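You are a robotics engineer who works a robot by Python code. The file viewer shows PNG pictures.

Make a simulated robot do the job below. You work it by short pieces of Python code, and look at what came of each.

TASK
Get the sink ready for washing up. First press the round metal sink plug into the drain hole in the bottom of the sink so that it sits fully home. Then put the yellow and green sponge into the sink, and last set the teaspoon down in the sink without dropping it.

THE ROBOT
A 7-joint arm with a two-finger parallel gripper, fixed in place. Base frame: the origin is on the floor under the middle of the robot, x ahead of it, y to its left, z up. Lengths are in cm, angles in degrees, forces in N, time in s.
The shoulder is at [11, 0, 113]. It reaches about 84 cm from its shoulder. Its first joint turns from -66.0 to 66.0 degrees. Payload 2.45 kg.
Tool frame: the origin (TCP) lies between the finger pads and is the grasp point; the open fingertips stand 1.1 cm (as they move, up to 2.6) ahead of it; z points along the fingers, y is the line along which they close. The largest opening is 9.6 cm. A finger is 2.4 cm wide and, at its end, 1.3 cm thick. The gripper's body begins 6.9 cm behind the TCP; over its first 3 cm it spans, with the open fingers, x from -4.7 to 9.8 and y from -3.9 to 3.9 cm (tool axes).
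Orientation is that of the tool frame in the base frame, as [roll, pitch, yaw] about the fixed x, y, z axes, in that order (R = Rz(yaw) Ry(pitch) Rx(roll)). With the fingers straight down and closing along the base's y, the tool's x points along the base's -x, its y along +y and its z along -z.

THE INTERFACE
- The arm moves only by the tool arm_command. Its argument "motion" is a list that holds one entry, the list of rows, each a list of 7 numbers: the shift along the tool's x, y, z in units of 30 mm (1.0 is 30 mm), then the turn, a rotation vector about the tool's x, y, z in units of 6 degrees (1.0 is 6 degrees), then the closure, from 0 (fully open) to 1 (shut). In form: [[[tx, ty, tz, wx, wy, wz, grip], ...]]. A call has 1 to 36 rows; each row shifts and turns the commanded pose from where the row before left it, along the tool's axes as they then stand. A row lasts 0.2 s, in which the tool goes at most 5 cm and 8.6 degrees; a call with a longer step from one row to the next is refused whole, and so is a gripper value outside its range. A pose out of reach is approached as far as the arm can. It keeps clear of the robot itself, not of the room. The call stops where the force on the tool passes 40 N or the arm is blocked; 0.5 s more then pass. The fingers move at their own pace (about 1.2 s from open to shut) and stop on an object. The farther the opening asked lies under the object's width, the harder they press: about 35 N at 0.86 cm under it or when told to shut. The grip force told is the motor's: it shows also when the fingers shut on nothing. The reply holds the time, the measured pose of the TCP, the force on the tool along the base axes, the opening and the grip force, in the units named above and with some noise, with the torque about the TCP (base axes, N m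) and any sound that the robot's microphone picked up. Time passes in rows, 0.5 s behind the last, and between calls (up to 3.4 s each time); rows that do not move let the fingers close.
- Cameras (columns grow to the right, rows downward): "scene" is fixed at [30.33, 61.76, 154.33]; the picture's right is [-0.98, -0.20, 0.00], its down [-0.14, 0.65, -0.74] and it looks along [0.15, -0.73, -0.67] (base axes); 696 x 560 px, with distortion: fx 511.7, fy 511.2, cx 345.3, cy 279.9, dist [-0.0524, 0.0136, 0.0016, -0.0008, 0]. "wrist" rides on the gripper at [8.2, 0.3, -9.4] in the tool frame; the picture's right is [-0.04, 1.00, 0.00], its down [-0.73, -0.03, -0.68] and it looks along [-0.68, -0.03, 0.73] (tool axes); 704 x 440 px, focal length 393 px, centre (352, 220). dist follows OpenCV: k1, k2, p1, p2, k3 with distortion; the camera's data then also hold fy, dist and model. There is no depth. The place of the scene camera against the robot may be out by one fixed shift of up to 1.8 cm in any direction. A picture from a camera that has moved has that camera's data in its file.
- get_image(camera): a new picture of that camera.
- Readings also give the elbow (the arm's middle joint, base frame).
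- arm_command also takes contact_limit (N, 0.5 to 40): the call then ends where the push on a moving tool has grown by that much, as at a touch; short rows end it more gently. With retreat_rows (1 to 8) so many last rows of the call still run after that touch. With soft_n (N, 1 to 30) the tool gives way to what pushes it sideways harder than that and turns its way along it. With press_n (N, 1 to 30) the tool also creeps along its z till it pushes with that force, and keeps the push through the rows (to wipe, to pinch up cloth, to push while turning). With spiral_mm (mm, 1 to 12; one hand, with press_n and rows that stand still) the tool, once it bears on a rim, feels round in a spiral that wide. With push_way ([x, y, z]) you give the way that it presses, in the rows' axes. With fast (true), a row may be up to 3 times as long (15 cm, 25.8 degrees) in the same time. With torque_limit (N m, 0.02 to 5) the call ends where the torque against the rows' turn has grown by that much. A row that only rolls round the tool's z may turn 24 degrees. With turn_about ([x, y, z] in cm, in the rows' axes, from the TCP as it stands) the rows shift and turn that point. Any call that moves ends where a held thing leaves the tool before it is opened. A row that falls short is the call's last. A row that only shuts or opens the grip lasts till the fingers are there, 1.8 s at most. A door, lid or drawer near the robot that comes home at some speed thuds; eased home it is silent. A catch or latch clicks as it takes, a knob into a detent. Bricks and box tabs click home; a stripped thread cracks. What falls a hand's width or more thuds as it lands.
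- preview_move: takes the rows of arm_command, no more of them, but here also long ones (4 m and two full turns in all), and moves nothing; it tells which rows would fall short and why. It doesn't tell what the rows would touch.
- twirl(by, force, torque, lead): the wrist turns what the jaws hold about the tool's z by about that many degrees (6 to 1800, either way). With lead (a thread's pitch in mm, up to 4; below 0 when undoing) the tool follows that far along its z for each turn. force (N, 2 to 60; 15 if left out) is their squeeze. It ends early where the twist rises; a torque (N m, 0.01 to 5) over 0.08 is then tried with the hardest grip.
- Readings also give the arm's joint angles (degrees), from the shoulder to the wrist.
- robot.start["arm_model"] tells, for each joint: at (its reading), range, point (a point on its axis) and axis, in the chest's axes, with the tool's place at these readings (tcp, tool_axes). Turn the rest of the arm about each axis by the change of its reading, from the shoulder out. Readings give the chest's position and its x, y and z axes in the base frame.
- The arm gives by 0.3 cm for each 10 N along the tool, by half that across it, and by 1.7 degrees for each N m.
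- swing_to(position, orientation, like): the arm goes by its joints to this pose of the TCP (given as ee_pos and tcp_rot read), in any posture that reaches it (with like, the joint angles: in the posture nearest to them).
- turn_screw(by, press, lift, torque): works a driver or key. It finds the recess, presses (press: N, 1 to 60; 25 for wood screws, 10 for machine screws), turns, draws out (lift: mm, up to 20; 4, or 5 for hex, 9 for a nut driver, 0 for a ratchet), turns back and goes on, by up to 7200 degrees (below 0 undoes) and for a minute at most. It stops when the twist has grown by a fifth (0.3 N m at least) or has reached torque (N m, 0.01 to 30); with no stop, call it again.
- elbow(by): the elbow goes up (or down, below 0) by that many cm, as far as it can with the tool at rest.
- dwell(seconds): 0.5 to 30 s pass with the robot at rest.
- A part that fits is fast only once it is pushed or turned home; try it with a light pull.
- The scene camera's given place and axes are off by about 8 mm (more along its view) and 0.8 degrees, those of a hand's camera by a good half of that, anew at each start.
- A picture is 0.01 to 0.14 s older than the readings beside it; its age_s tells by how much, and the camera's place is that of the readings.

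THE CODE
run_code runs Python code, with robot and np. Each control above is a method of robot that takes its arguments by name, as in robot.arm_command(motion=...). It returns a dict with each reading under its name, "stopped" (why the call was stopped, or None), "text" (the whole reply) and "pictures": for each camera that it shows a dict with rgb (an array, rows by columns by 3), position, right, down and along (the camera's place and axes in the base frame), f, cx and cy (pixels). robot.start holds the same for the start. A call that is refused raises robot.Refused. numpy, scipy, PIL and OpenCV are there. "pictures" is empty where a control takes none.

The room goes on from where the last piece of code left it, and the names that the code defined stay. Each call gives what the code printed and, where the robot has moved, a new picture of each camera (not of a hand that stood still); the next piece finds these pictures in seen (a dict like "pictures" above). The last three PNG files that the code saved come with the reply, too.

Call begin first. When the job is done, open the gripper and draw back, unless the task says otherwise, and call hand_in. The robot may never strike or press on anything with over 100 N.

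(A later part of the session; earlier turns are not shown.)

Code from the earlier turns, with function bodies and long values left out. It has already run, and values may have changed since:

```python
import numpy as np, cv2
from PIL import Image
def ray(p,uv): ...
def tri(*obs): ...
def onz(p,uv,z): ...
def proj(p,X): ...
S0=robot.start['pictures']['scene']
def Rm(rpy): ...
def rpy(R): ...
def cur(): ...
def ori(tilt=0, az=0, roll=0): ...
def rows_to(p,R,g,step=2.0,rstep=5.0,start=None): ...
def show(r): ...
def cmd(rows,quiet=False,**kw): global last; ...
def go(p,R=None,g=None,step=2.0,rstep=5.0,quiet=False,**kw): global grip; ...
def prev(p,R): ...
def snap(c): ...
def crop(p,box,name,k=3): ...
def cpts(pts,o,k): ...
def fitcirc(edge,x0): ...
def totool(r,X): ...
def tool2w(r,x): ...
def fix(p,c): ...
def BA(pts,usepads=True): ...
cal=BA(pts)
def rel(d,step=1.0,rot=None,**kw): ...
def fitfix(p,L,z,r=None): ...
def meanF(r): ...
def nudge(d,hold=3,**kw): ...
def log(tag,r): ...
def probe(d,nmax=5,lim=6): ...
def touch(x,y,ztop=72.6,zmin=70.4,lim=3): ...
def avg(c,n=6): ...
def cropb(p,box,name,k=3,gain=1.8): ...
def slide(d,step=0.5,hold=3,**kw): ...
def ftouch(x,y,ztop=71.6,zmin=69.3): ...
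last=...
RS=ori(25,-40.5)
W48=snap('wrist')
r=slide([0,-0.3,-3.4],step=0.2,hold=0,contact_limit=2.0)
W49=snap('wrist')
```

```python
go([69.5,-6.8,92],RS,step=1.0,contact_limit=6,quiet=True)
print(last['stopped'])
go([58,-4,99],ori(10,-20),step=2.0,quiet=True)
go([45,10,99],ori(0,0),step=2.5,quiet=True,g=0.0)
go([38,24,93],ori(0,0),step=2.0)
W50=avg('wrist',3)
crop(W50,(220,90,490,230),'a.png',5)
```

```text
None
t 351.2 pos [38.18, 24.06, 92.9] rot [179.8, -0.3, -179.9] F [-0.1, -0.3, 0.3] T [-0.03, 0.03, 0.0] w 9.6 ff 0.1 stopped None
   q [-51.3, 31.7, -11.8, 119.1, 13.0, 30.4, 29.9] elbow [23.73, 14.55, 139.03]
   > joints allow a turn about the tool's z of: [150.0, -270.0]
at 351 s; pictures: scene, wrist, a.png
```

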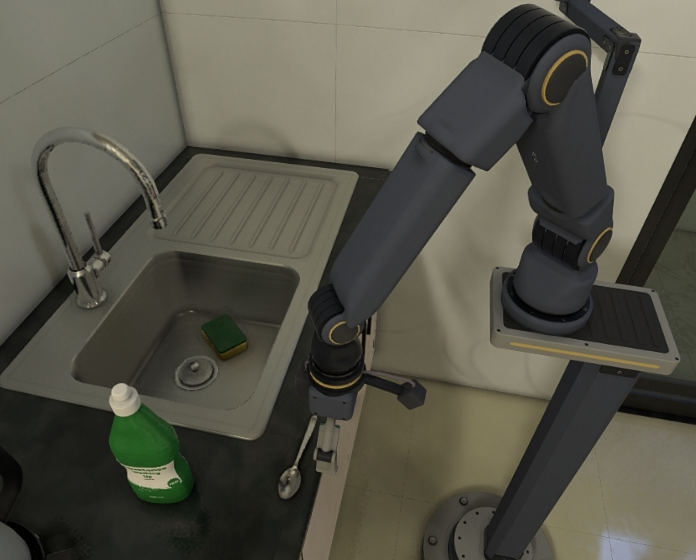

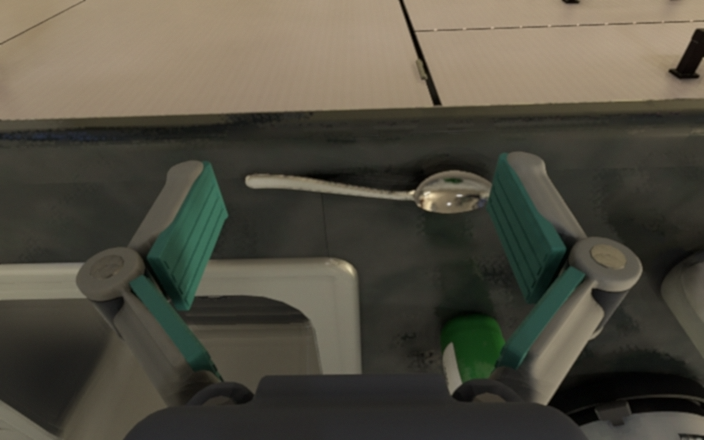

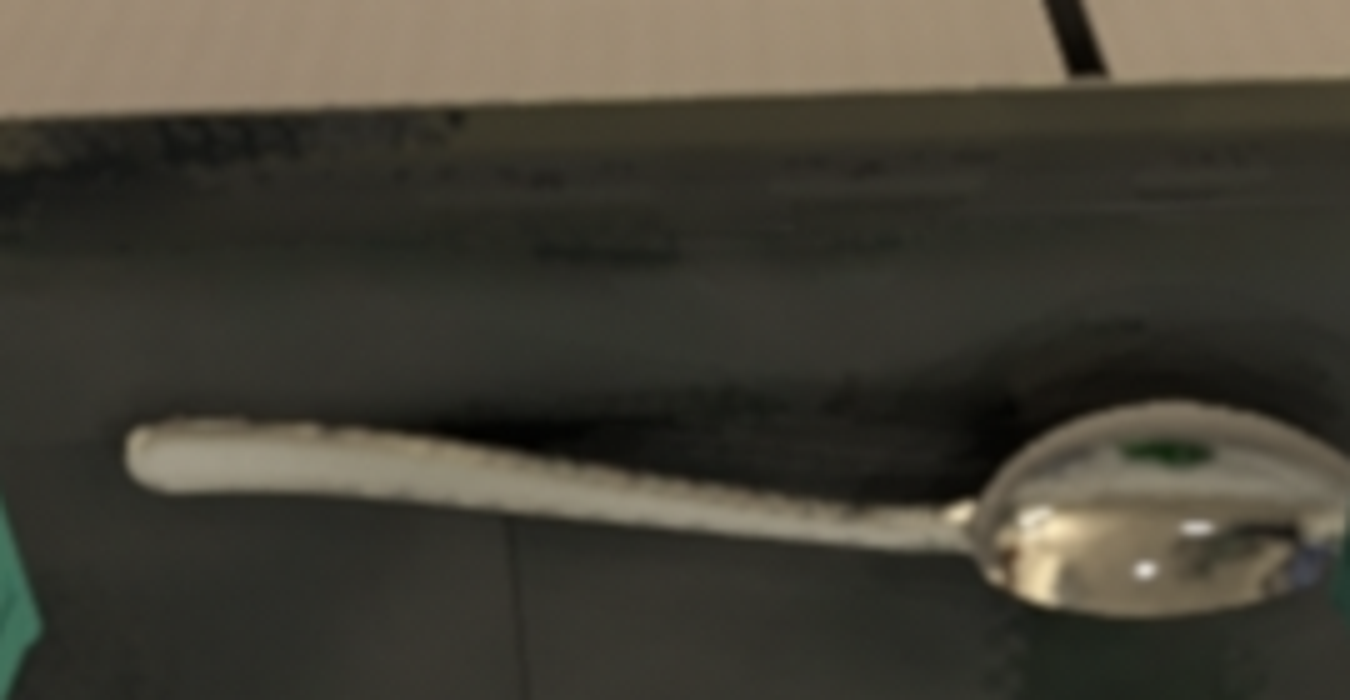

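```python
RP=ori(0,90)
prev([44.8,18,95],RP)
go([44.8,18,95],RP,step=2.0,rstep=6)
W51=avg('wrist',3)
crop(W51,(270,20,440,260),'a.png',4)
```

```text
every row is in reach
t 354.7 pos [44.54, 17.91, 95.28] rot [-179.7, 0.1, -89.7] F [-0.4, 0.0, 0.1] T [-0.02, 0.01, -0.03] w 9.6 ff 0.0 stopped None
   q [-18.9, 30.5, 11.5, 114.7, -10.4, 35.4, -53.0] elbow [28.71, 6.67, 139.45]
   > joints allow a turn about the tool's z of: [270.0, -160.0]
at 355 s; pictures: scene, wrist, a.png
```

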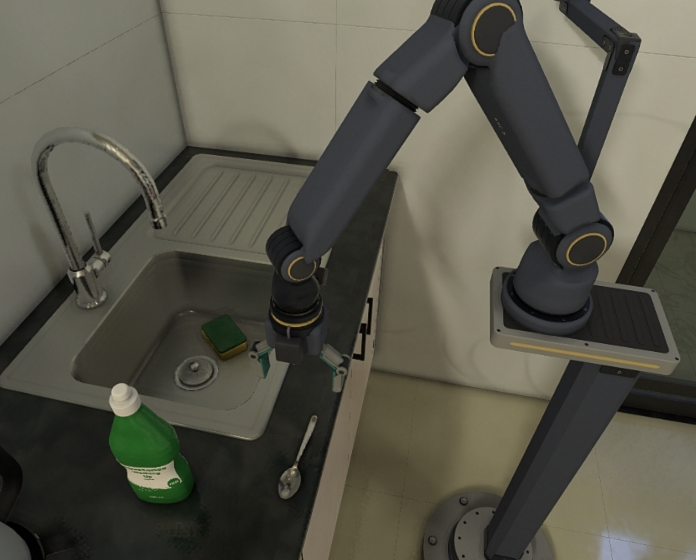

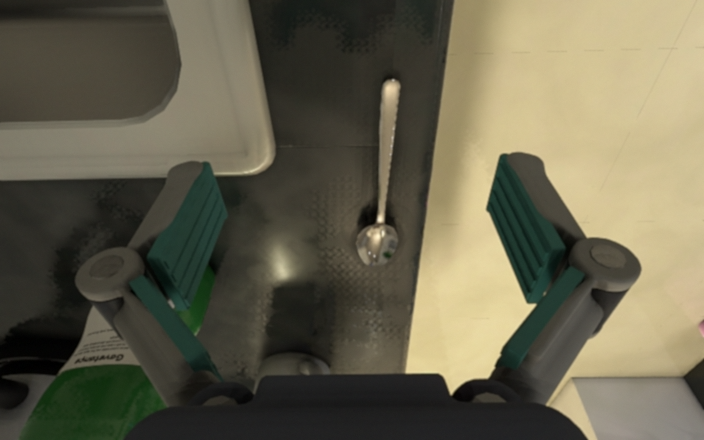

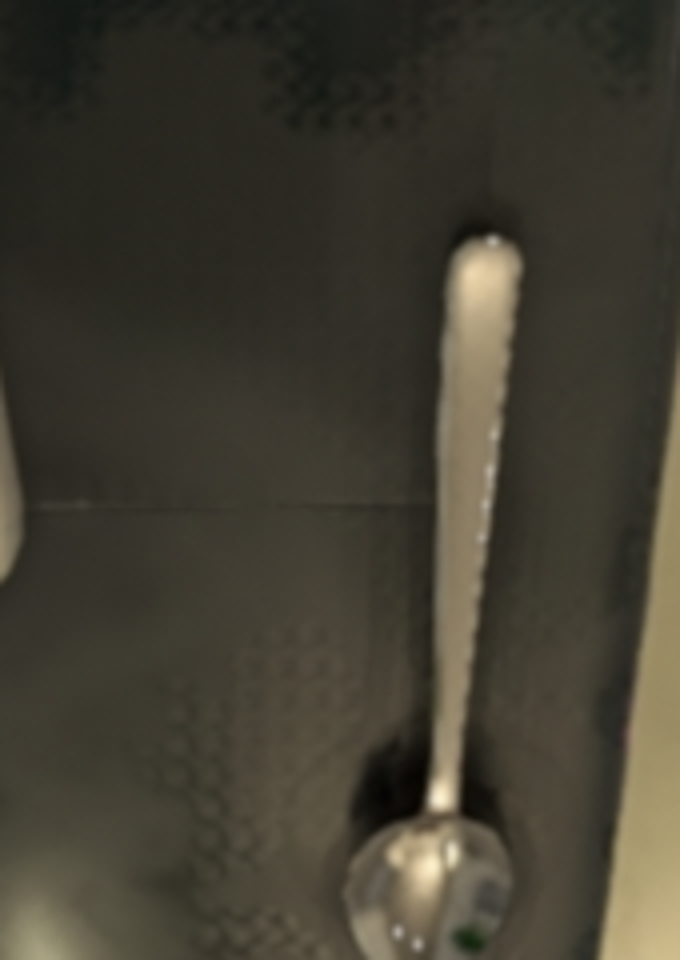

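```python
A=fix(W50,cal);B=fix(W51,cal)
e=tri((A,(245,181.5)),(B,(392,78.5)));n=tri((A,(414.5,196)),(B,(380.5,223)));print('end',e,'neck',n)
# handle centre line: plane from view B, points from view A
o,d1=ray(B,(391.3,87));_,d2=ray(B,(381,215));N=np.cross(d1,d2)
for uv in cpts([(150,457),(300,460),(450,475),(600,495),(750,515),(900,530),(960,530),(1150,512)],(220,90),5):
    oo,d=ray(A,uv);print(oo+d*((o-oo)@N)/(d@N))
print('tip',onz(B,(376,265),84.6))
# seam of the counter as a height reference
o,d1=ray(B,(280,146));_,d2=ray(B,(376,146.5));N=np.cross(d1,d2)
for uv in [(322,197),(325,228)]:
    oo,d=ray(A,uv);print('seam',oo+d*((o-oo)@N)/(d@N))
print('edge',onz(B,(430,190),84),onz(B,(445,60),84))
```

```text
end (array([42.63, 17.98, 84.95]), array([0.11, 0.11])) neck (array([43.07, 27.29, 86.  ]), array([0.14, 0.14]))
[42.6  18.38 85.12]
[42.66 20.04 85.16]
[42.74 21.71 85.4 ]
[42.84 23.36 85.7 ]
[42.93 24.98 86.  ]
[43.01 26.58 86.22]
[43.03 27.22 86.22]
[43.08 29.31 85.94]
tip [43.15 32.97 84.6 ]
seam [44.33 22.2  84.51]
seam [46.95 22.17 84.43]
edge [39.6  26.04 84.  ] [39.75 17.38 84.  ]
at 355 s; pictures: none, as the robot has not moved
```

```python
RP=ori(0,87.2)
pp=np.array([42.95,25.2,87.6])
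go(pp+[0,0,3.5],RP,step=1.2,g=1-3.0/9.6,quiet=True)
log('above',nudge([0,0,0]))
W52=snap('wrist');C=fix(W52,cal)
print(onz(C,(352,100),86.0),[proj(C,X) for X in [(42.84,23.36,85.7),(43.01,26.58,86.22)]])
crop(W52,(270,0,440,240),'a.png',4)
```

```text
above [43.01, 25.26, 91.08] [-179.9, -0.1, -93.2] [ 0.01 -0.18 -0.09] [0.02, -0.01, 0.02] 3.02 None []
[42.98 23.86 86.  ] [array([354.37,  84.36]), array([356.68, 160.75])]
at 358 s; pictures: scene, wrist, a.png
```

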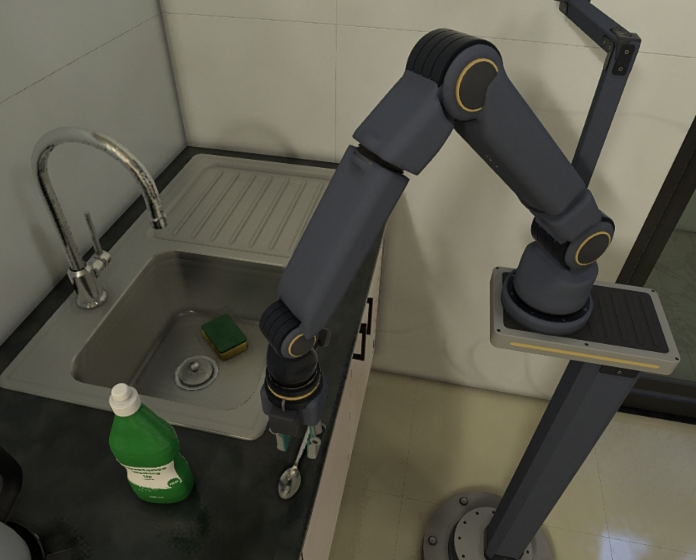

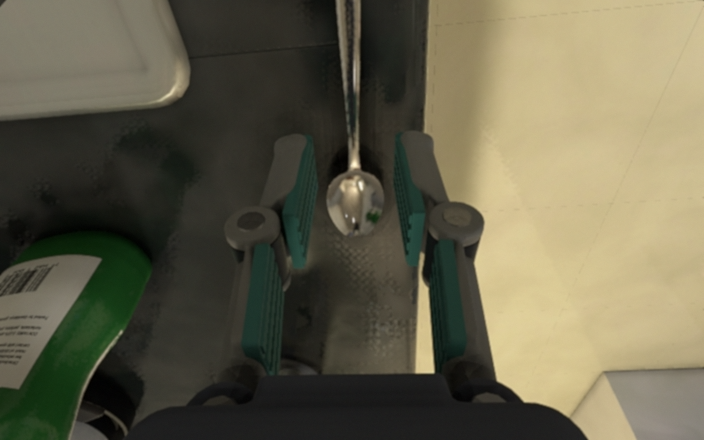

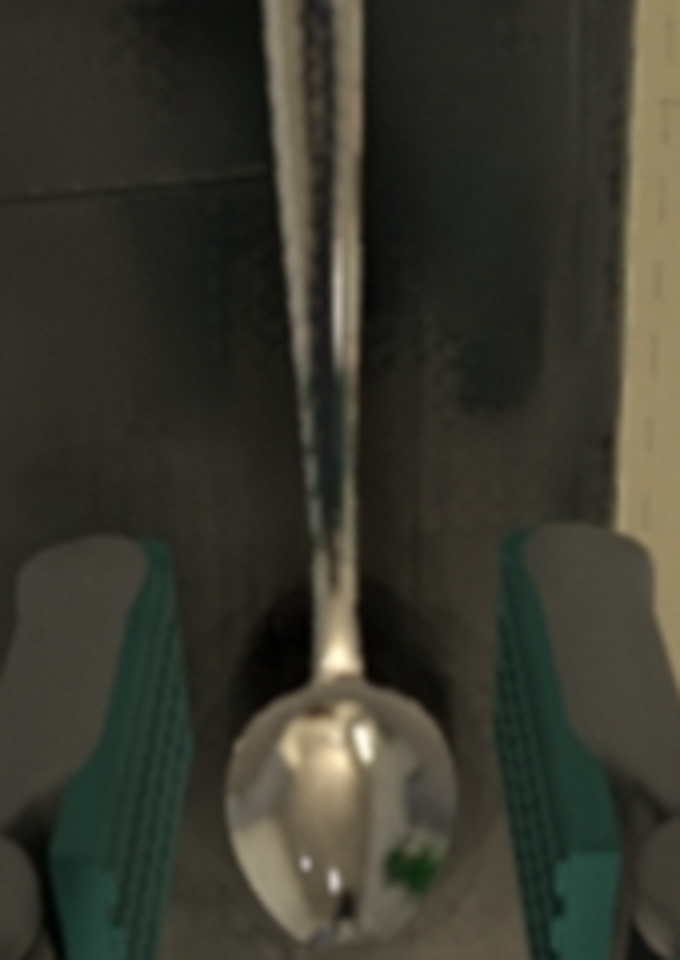

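```python
slide([0.05,0.2,-2.7],step=0.6,hold=0,contact_limit=4)
r=slide([0,0,-1.8],step=0.12,hold=0,contact_limit=2.5);log('touch',r)
ztouch=last['ee_pos'][2]
W53=snap('wrist');crop(W53,(270,20,440,260),'a.png',4)
```

```text
touch [43.12, 25.46, 87.64] [-179.9, -0.1, -93.2] [ 0.4  0.5 -0.2] [0.0, 0.0, 0.0] 3.02 stopped in row 9: the force on the tool changed by as much as was asked; the commanded pose now lies on the row's line, as far along as the tool got ["stopped in row 9: the force on the tool changed by as much as was asked; the commanded pose now lies on the row's line, as far along as the tool got"]
at 361 s; pictures: scene, wrist, a.png
```

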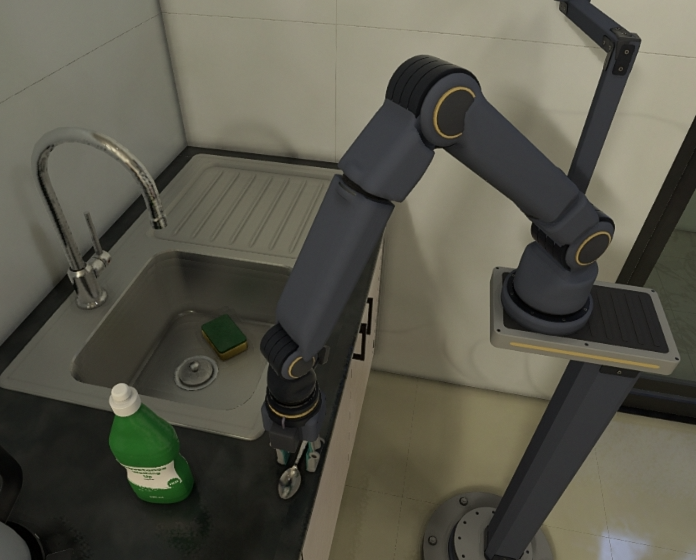

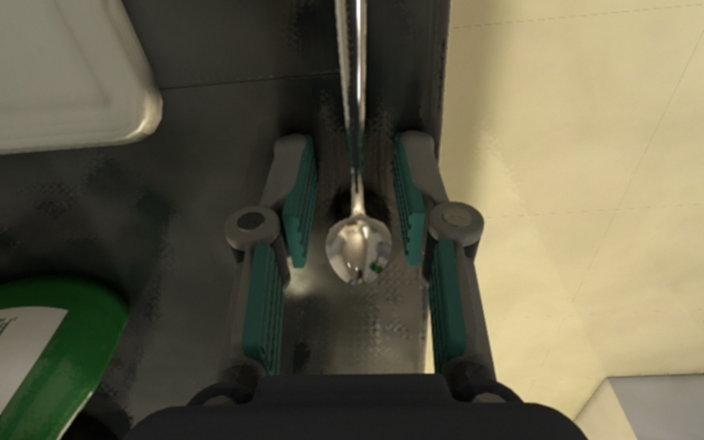

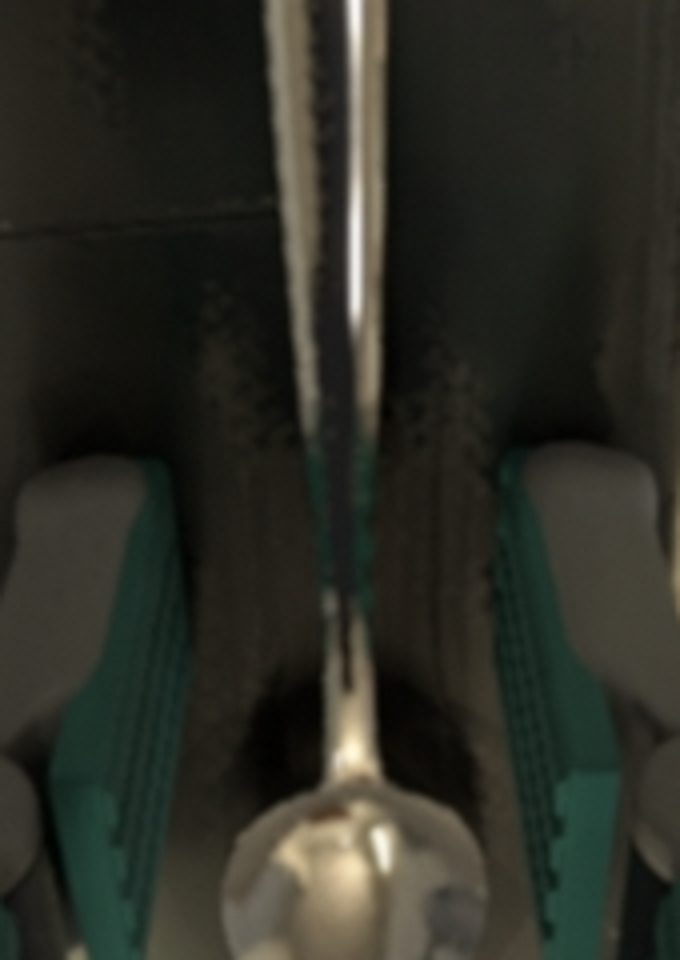

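```python
log('off',nudge([-0.04,0,0.22],hold=2))
grip=1-1.3/9.6;log('near',cmd([[0,0,0,0,0,0,grip]]*3,quiet=True))
W54=snap('wrist')
grip=1.0;r=cmd([[0,0,0,0,0,0,grip]]*4,quiet=True);log('shut',r);print(r['finger_force']);r55=dict(last)
W55=snap('wrist')
log('lift',slide([0,0,2.0],step=0.3,hold=5))
W56=snap('wrist')
Image.fromarray(np.hstack([w['rgb'][0:320,270:440] for w in (W54,W55,W56)])).resize((1530,960),Image.BICUBIC).save('a.png')
cropb(snap('scene'),(250,400,350,520),'b.png',8,1.5)
```

```text
off [43.02, 25.37, 87.92] [-179.9, -0.1, -93.2] [-0.02  0.04  0.  ] [-0.03, -0.01, -0.01] 3.02 None []
near [43.02, 25.37, 87.91] [-179.9, -0.1, -93.2] [ 0.06  0.04 -0.03] [0.01, 0.02, 0.01] 1.29 None []
shut [43.02, 25.37, 87.91] [-179.9, -0.1, -93.2] [-0.09 -0.16 -0.19] [0.03, 0.01, 0.0] 0.61 None []
34.1
lift [42.98, 25.5, 89.85] [-179.9, -0.1, -93.2] [-0.16  0.07 -0.32] [-0.01, -0.02, 0.01] 0.61 None []
at 367 s; pictures: scene, wrist, a.png, b.png
```

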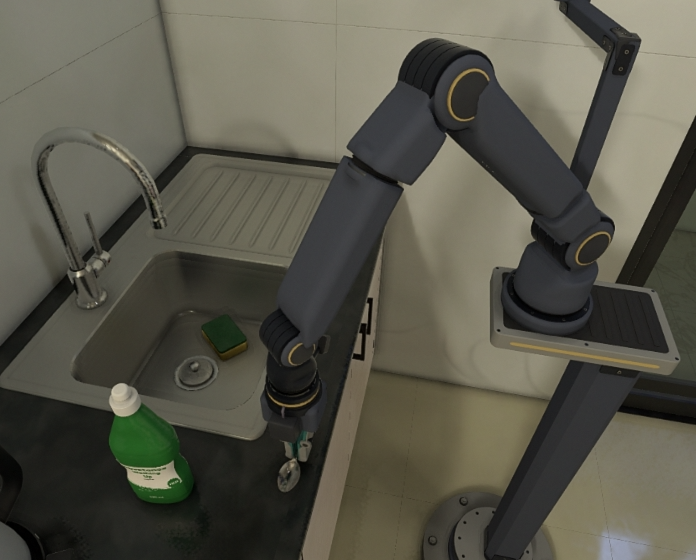

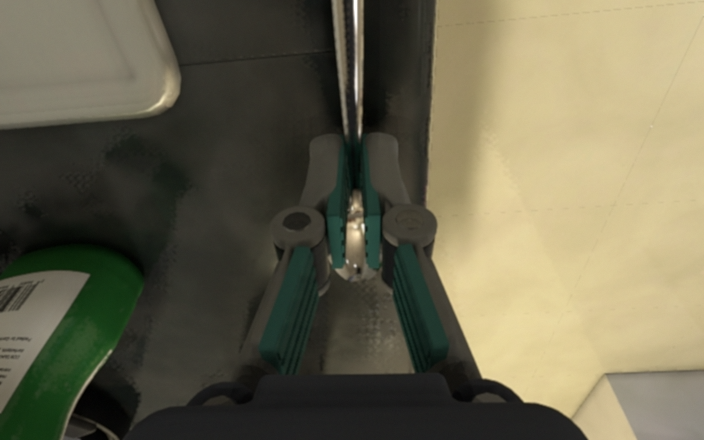

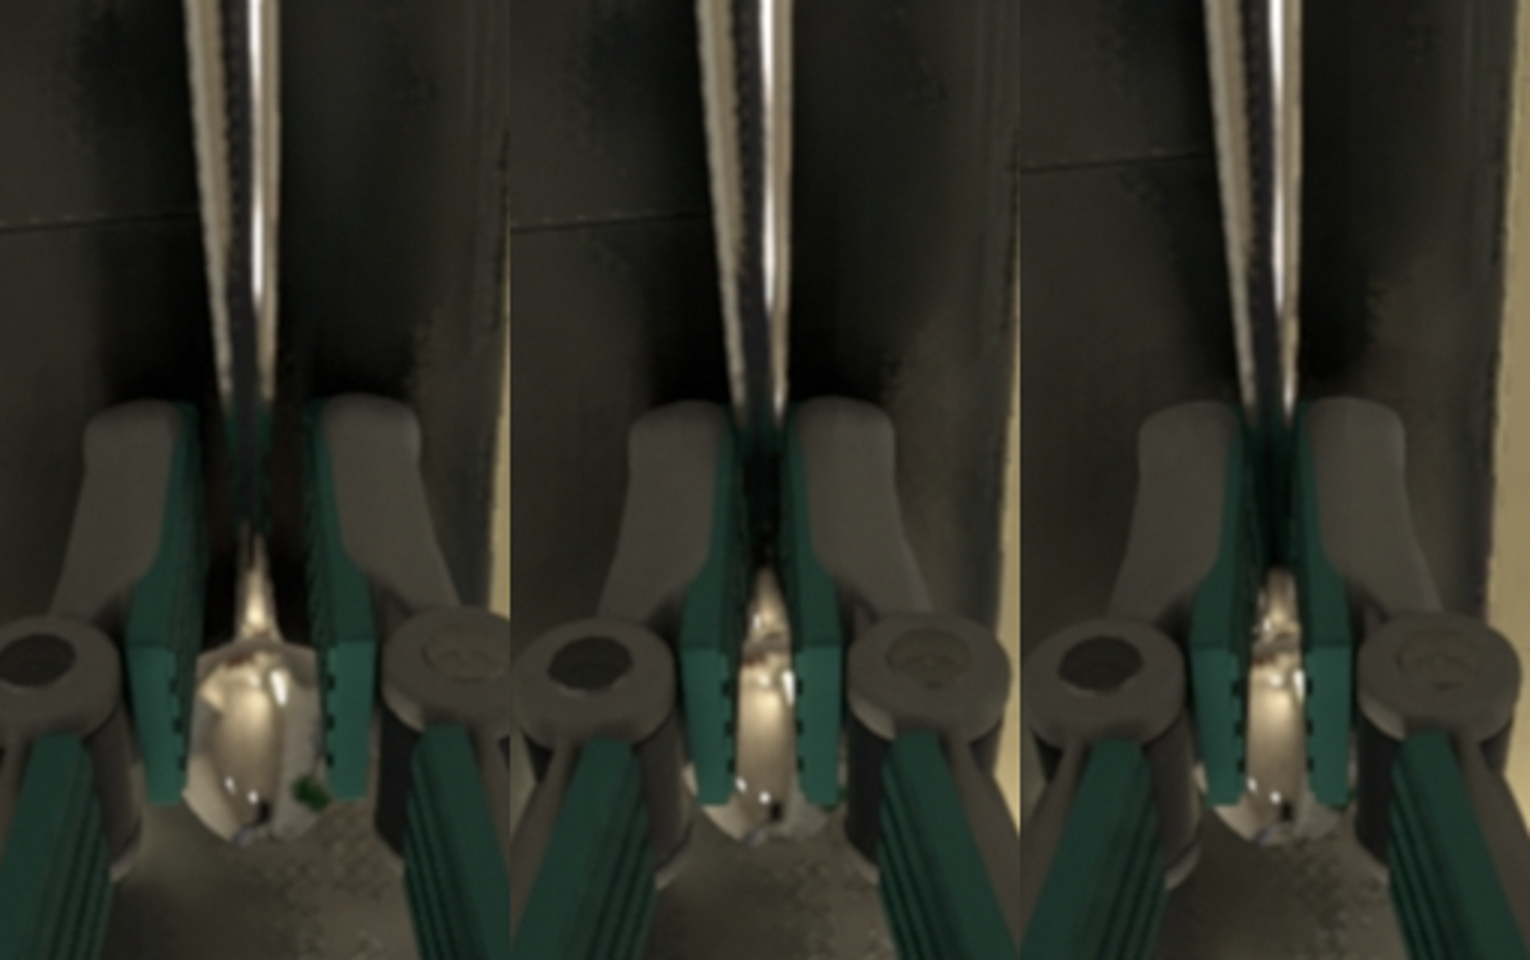

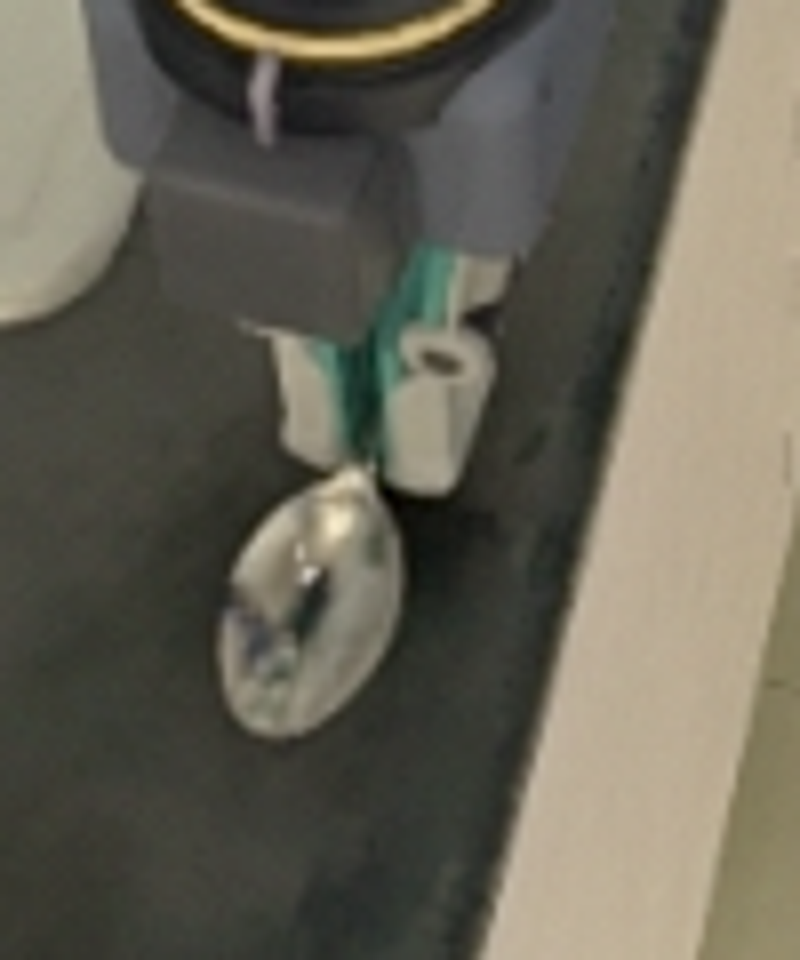

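```python
go([43,24,92.5],RP,step=0.8,quiet=True)
prev([62,7.8,70.4],RP)
go([49,10,92.5],RP,step=1.5,quiet=True)
go([62,7.8,92],RP,step=1.3)
W57=snap('wrist');Image.fromarray(W57['rgb']).save('a.png')
if not last['stopped']:
    go([62,7.8,73.7],RP,step=0.8,contact_limit=4)
cropb(snap('scene'),(130,280,330,450),'b.png',5,1.5)
```

```text
every row is in reach
t 373.7 pos [62.0, 7.72, 92.05] rot [-179.6, 0.2, -92.7] F [-0.2, 0.3, 0.0] T [-0.01, -0.03, -0.03] w 0.61 ff 33.7 stopped None
   q [-1.9, 52.0, 10.9, 78.9, -11.1, 49.8, -71.5] elbow [37.94, 1.5, 130.42]
   > joints allow a turn about the tool's z of: [280.0, -130.0]
t 381.5 pos [61.86, 7.83, 73.61] rot [179.9, 0.1, -92.7] F [-0.1, 0.0, -0.8] T [-0.01, 0.04, 0.01] w 0.61 ff 33.4 stopped None
   q [-3.9, 76.7, 8.5, 68.1, -13.9, 36.3, -70.2] elbow [42.74, 2.58, 117.73]
   > joints allow a turn about the tool's z of: [280.0, -120.0]
at 382 s; pictures: scene, wrist, a.png, b.png
```

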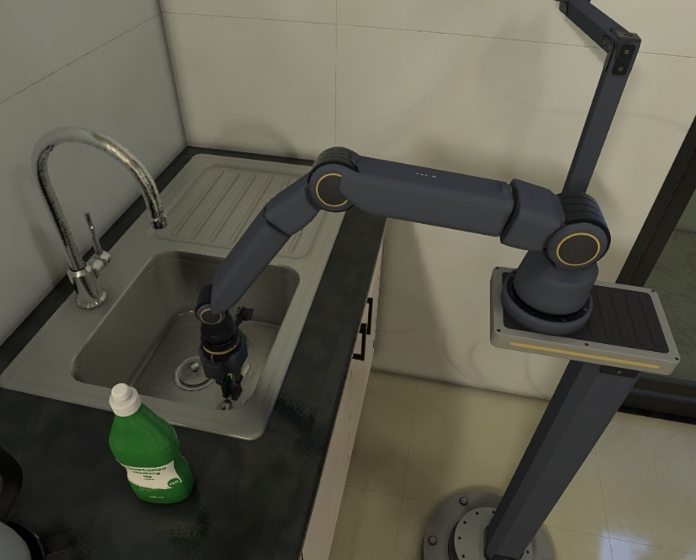

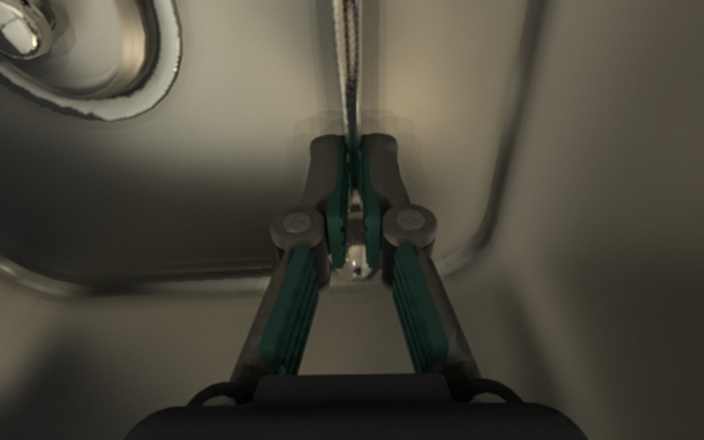

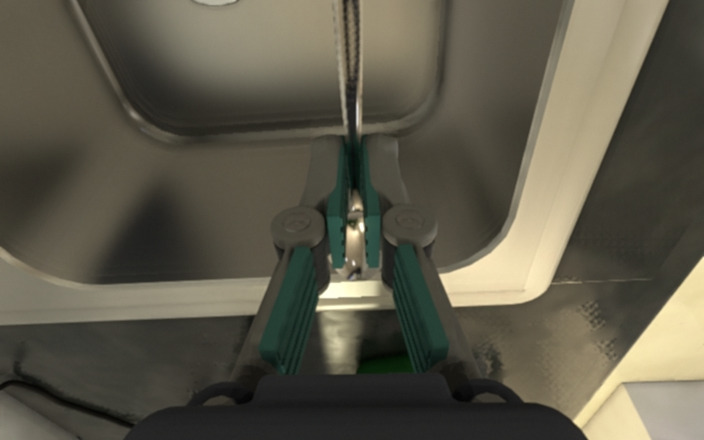

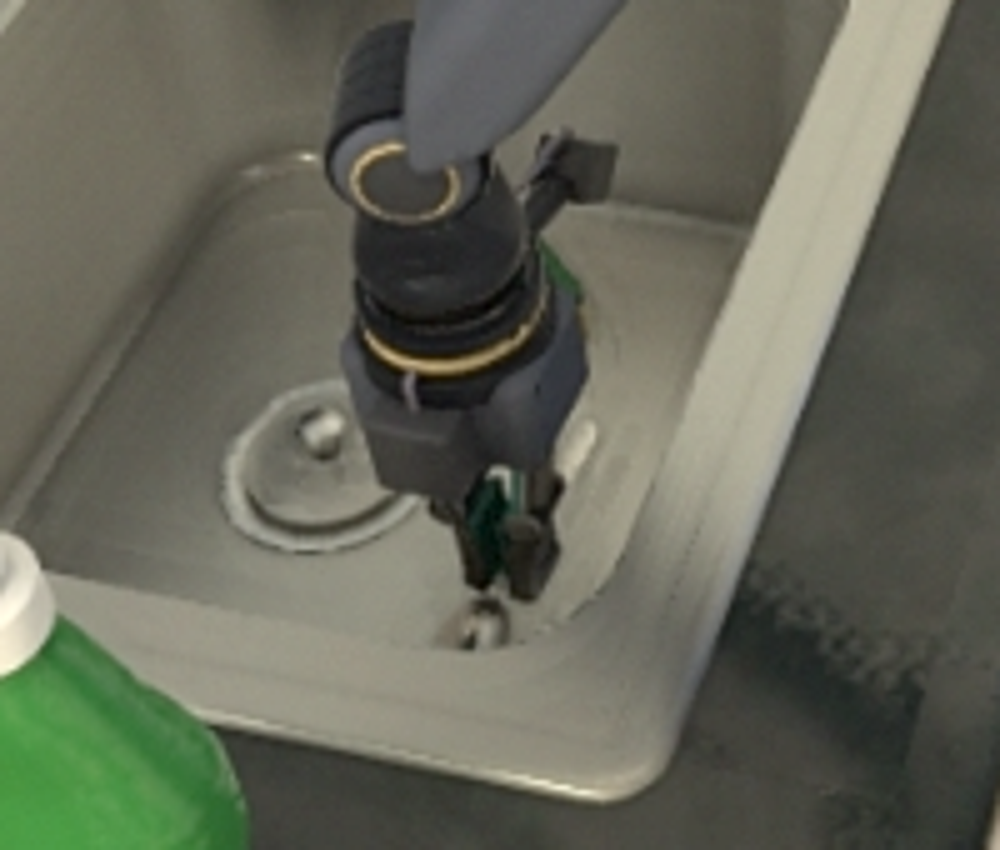

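```python
log('near',slide([0.3,-0.8,-2.0],step=0.4,hold=0,contact_limit=3))
r=slide([0,0,-1.6],step=0.08,hold=0,contact_limit=2.0);log('down',r)
log('rest',nudge([0,0,0],hold=5))
W58=snap('wrist');cropb(W58,(250,0,460,320),'a.png',3,1.3)
```

```text
near [62.21, 7.05, 71.62] [179.8, 0.1, -92.7] [ 0.   0.1 -0.2] [-0.04, -0.02, 0.01] 0.61 None []
down [62.23, 7.09, 70.75] [179.8, 0.1, -92.7] [0.4 0.6 1.6] [0.01, -0.01, 0.02] 0.61 stopped in row 13: the force on the tool changed by as much as was asked; the commanded pose now lies on the row's line, as far along as the tool got ["stopped in row 13: the force on the tool changed by as much as was asked; the commanded pose now lies on the row's line, as far along as the tool got"]
rest [62.23, 7.09, 70.75] [179.8, 0.1, -92.7] [0.04 0.06 0.02] [0.0, 0.04, 0.02] 0.61 None []
at 388 s; pictures: scene, wrist, a.png
```

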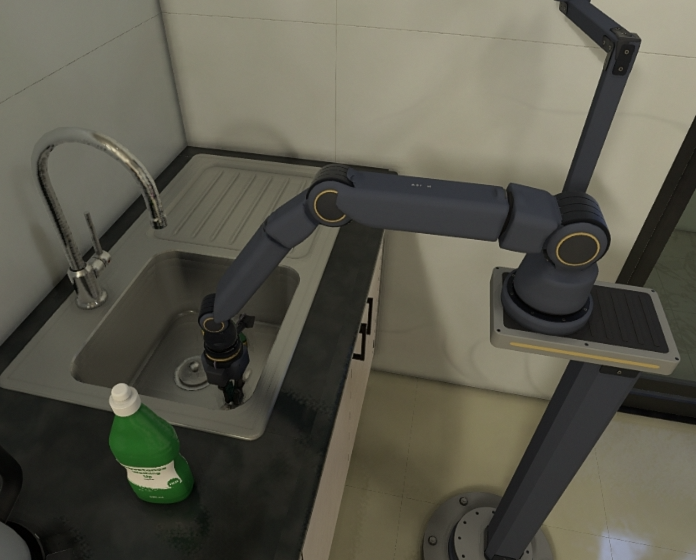

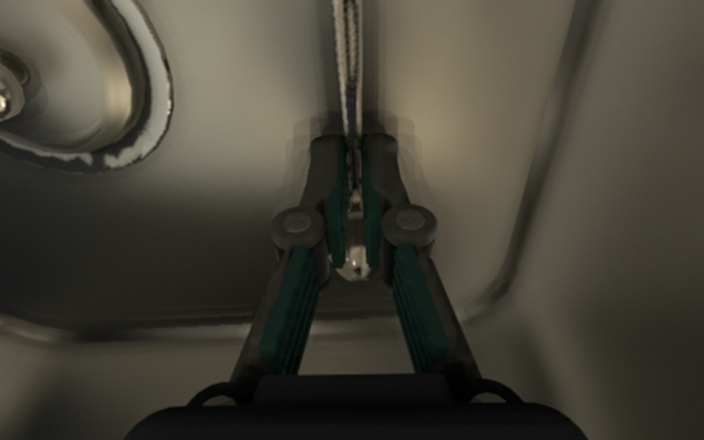

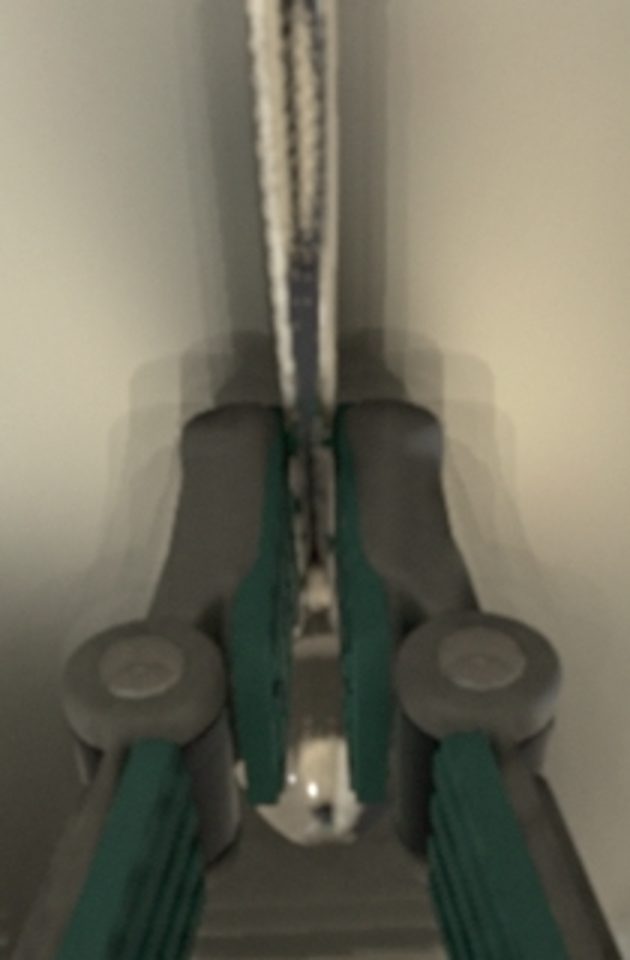

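```python
log('settle',nudge([0,0,-0.05],hold=4))
for w in (1.1,3.2):
    grip=1-w/9.6;log('open',cmd([[0,0,0,0,0,0,grip]]*3,quiet=True))
W59=snap('wrist');cropb(W59,(250,0,460,320),'a.png',3,1.3)
log('up',slide([0,0,4],step=0.6,hold=0,contact_limit=4))
log('up',slide([0,0,18],step=1.0,hold=0,contact_limit=6))
go([52,4,102],ori(0,45),step=2.0,quiet=True)
go([48,2.5,104],ori(0,0),step=2.0,g=0.0)
W60=avg('wrist',3);S60=avg('scene',5)
cropb(W60,(200,20,520,240),'b.png',4,1.2)
cropb(S60,(130,280,330,450),'c.png',6,1.5)
```

```text
settle [62.24, 7.09, 70.75] [179.8, 0.1, -92.7] [-0.13  0.09  0.31] [-0.02, 0.03, -0.03] 0.61 None []
open [62.22, 7.08, 70.78] [179.9, 0.1, -92.7] [-0.16 -0.16  0.34] [-0.03, 0.0, 0.02] 1.07 None []
open [62.22, 7.08, 70.78] [179.9, 0.1, -92.7] [-0.02 -0.33 -0.28] [0.01, 0.06, -0.02] 3.22 None []
up [62.27, 7.0, 74.75] [179.9, 0.1, -92.7] [ 0.4 -0.3 -0.4] [0.01, -0.03, -0.02] 3.22 None []
up [62.39, 6.98, 92.81] [179.9, 0.1, -92.7] [ 0.5  0.5 -0.1] [-0.03, 0.01, 0.01] 3.22 None []
t 405.5 pos [47.9, 2.67, 103.88] rot [-179.7, 0.3, 179.9] F [0.6, 0.3, 0.5] T [-0.02, -0.02, -0.02] w 9.58 ff 0.1 stopped None
   q [-9.1, 18.0, -5.6, 112.8, 1.8, 49.0, 2.6] elbow [23.24, 1.66, 142.65]
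   > joints allow a turn about the tool's z of: [220.0, -230.0]
at 406 s; pictures: scene, wrist, a.png, b.png, c.png
```

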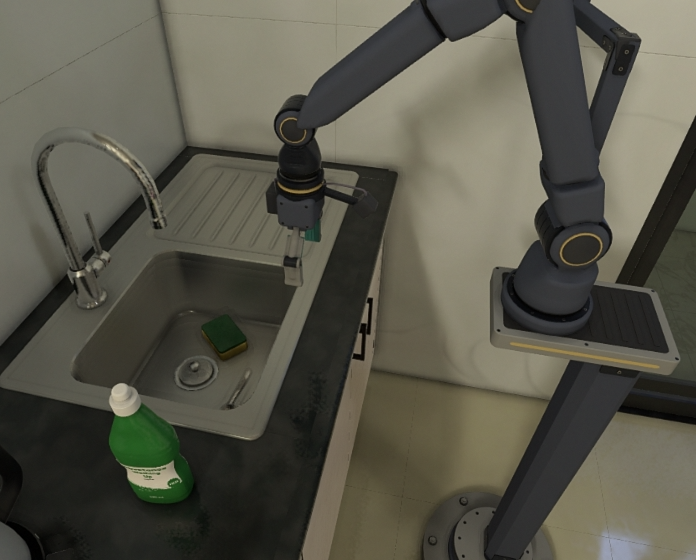

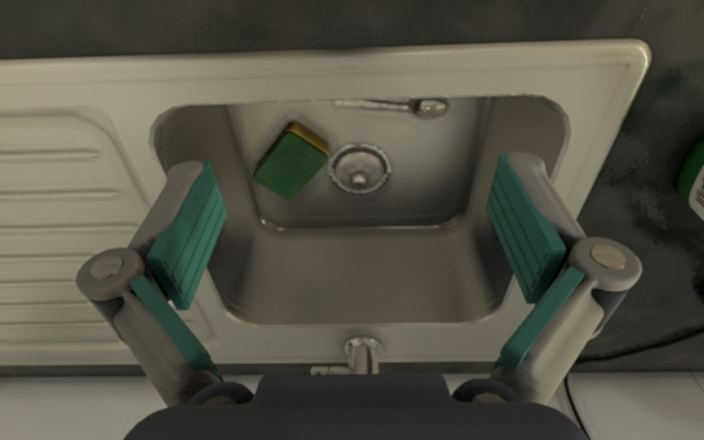

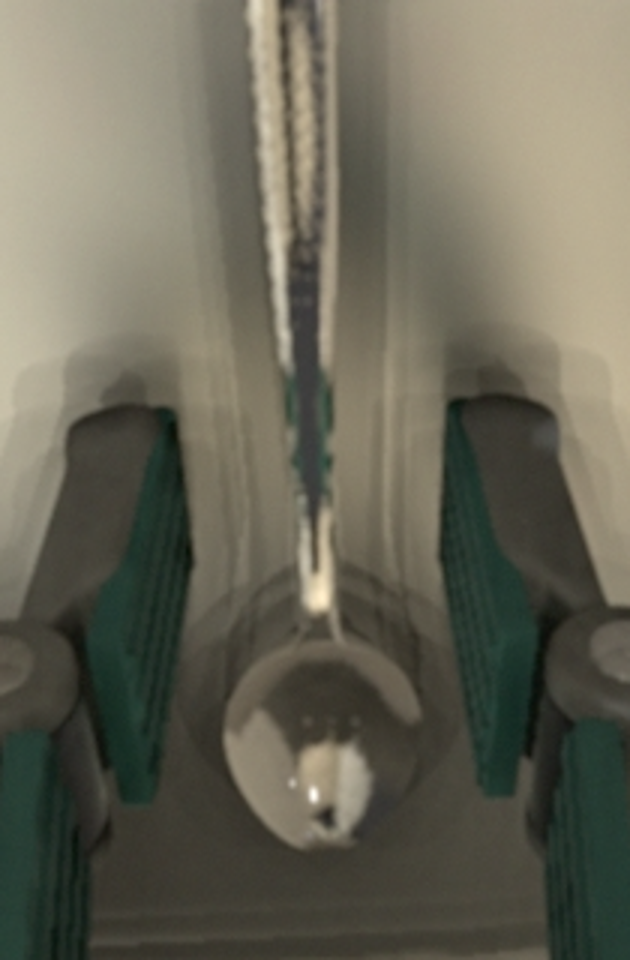

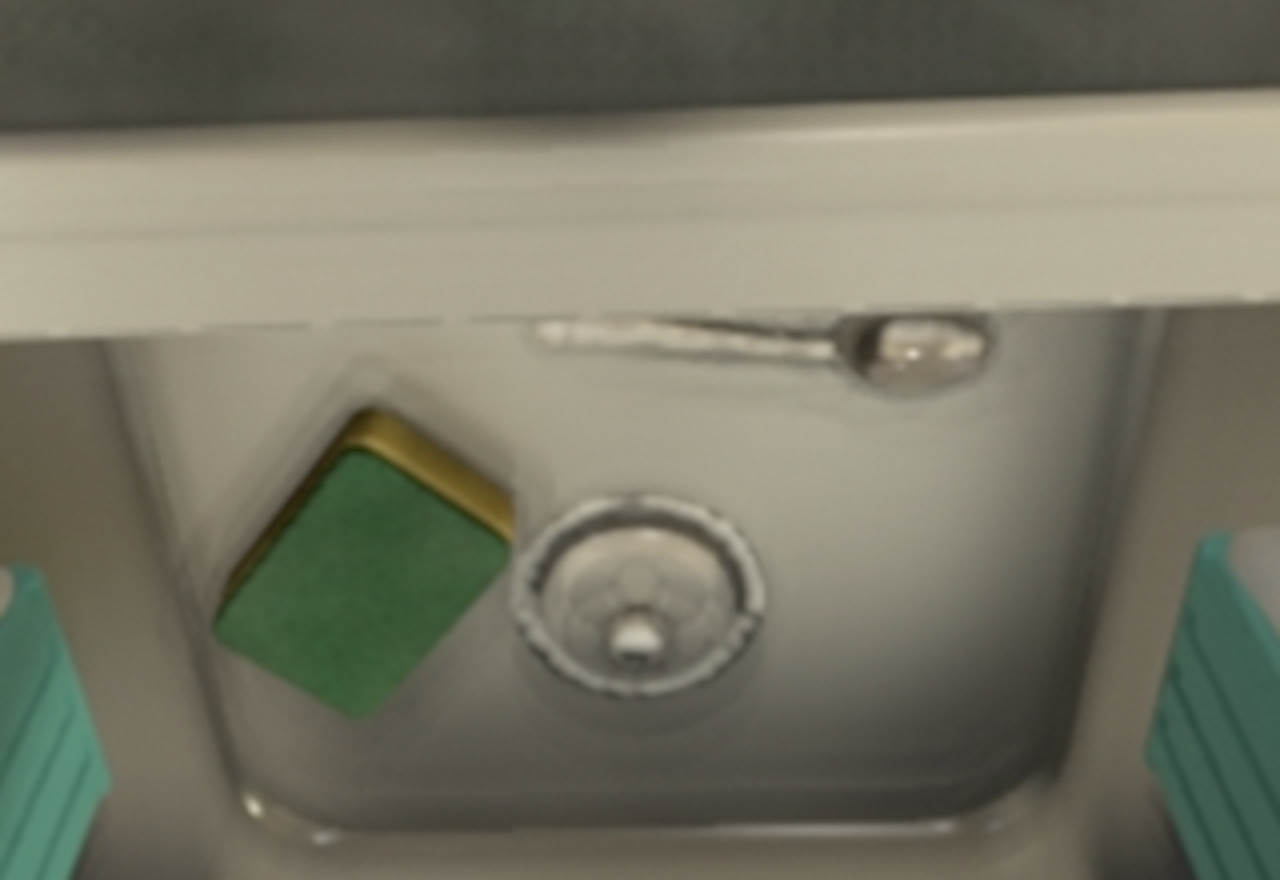

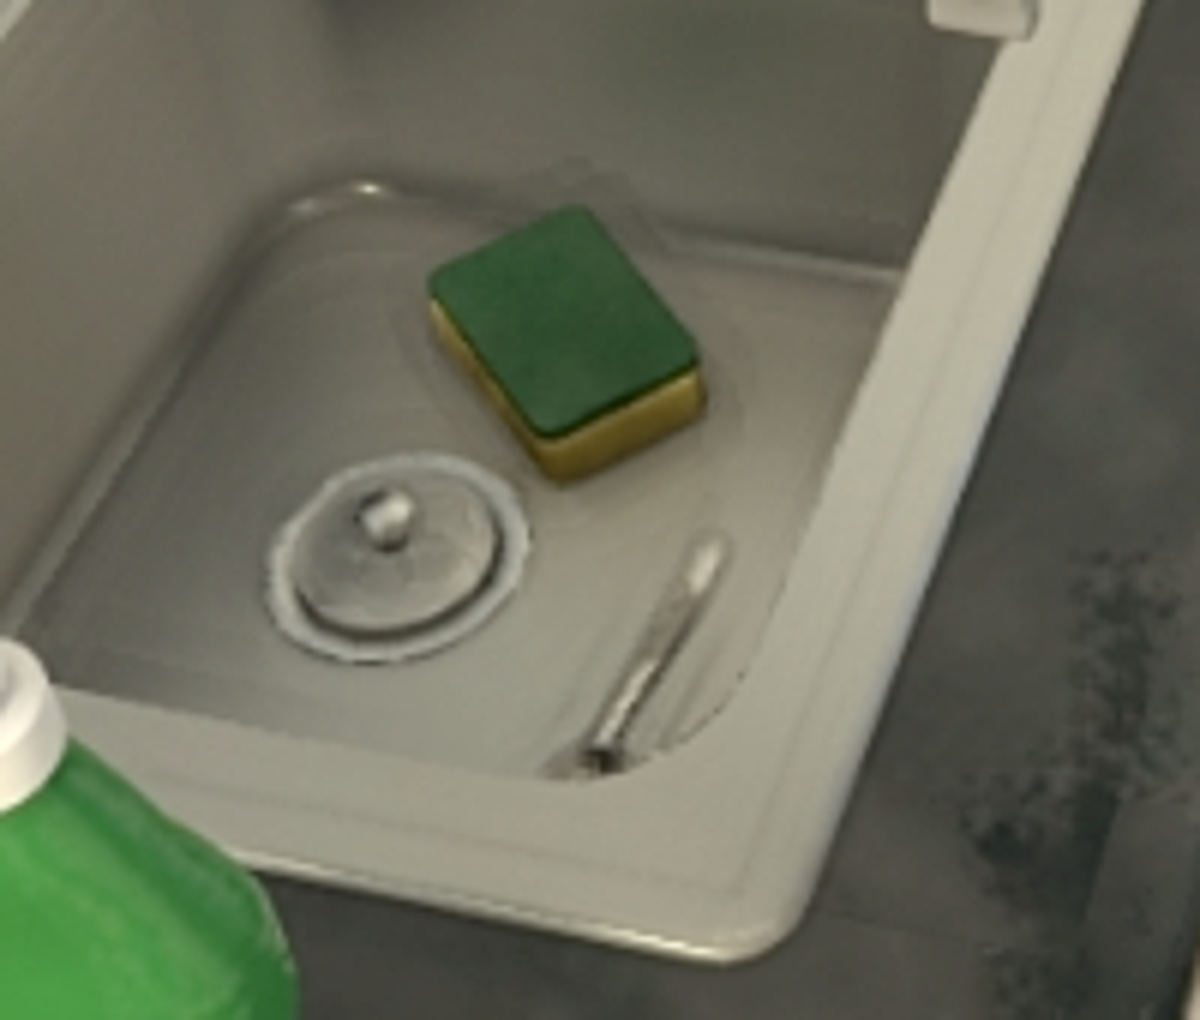

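```python
go([36,8,112],ori(0,0),step=2.0,g=0.0)
r=robot.dwell(seconds=2);last=r
S61=avg('scene',6)
cropb(S61,(166,348,226,398),'a.png',18,1.6)
d=np.abs(cv2.GaussianBlur(S61['rgb'],(5,5),1).astype(int)-cv2.GaussianBlur(S0['rgb'],(5,5),1).astype(int)).max(2)
Image.fromarray(np.clip(d*4,0,255).astype(np.uint8)).save('b.png')
```

```text
t 407.5 pos [36.09, 7.89, 112.06] rot [180.0, 0.0, -180.0] F [0.6, -0.2, -0.3] T [0.0, 0.02, 0.01] w 9.58 ff 0.0 stopped None
   q [-17.2, -7.2, 0.2, 125.3, 0.0, 61.8, 17.4] elbow [9.9, -0.42, 145.41]
   > joints allow a turn about the tool's z of: [160.0, -190.0]
at 410 s; pictures: scene, wrist, a.png, b.png
```

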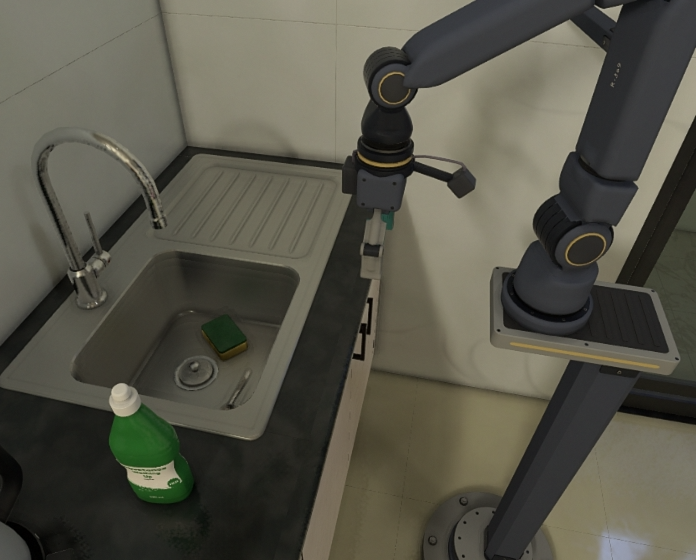

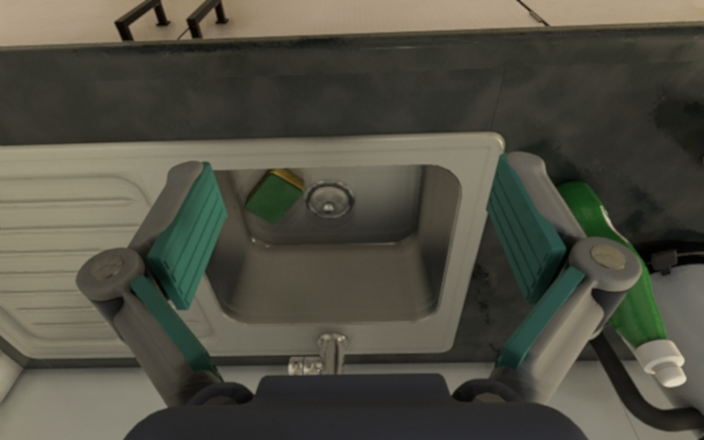

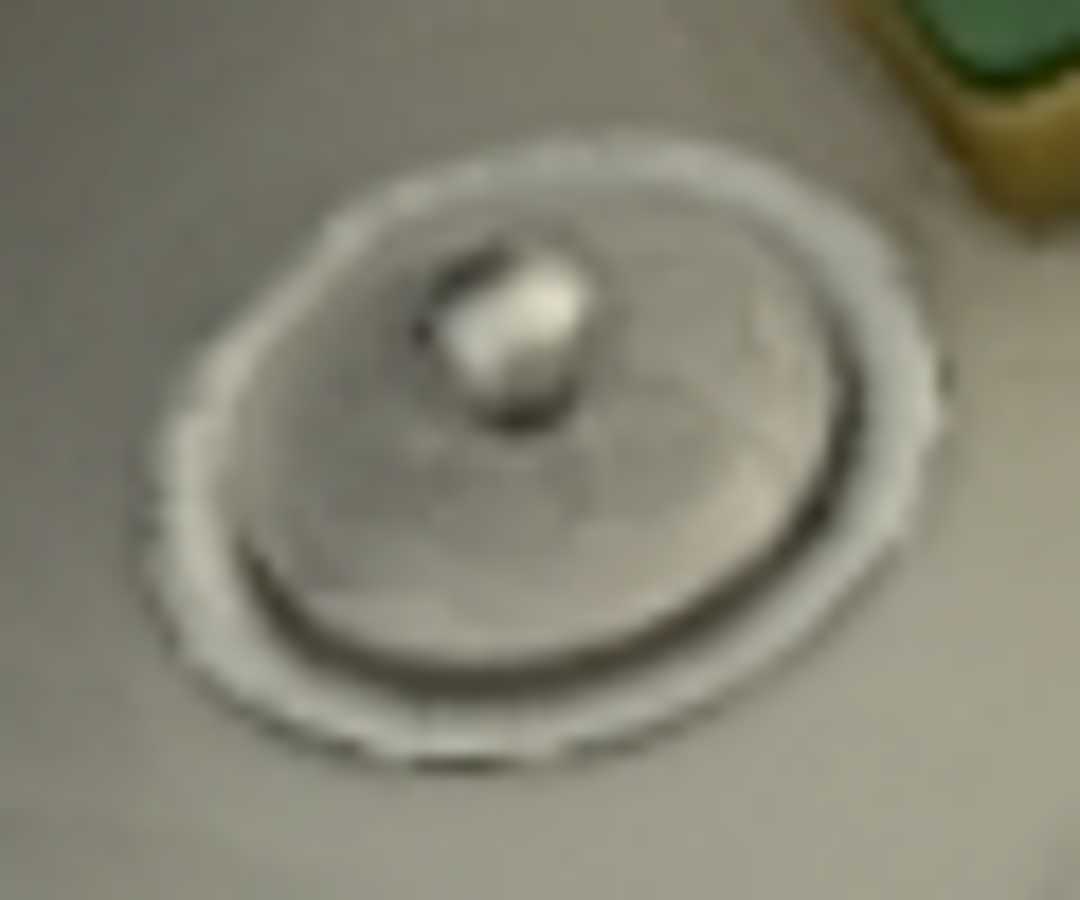

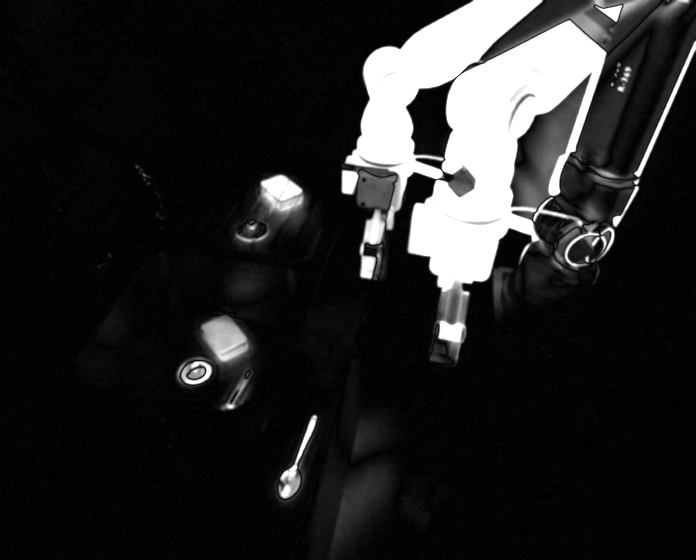

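Request:
hand_in()

```text
Handed in.
```

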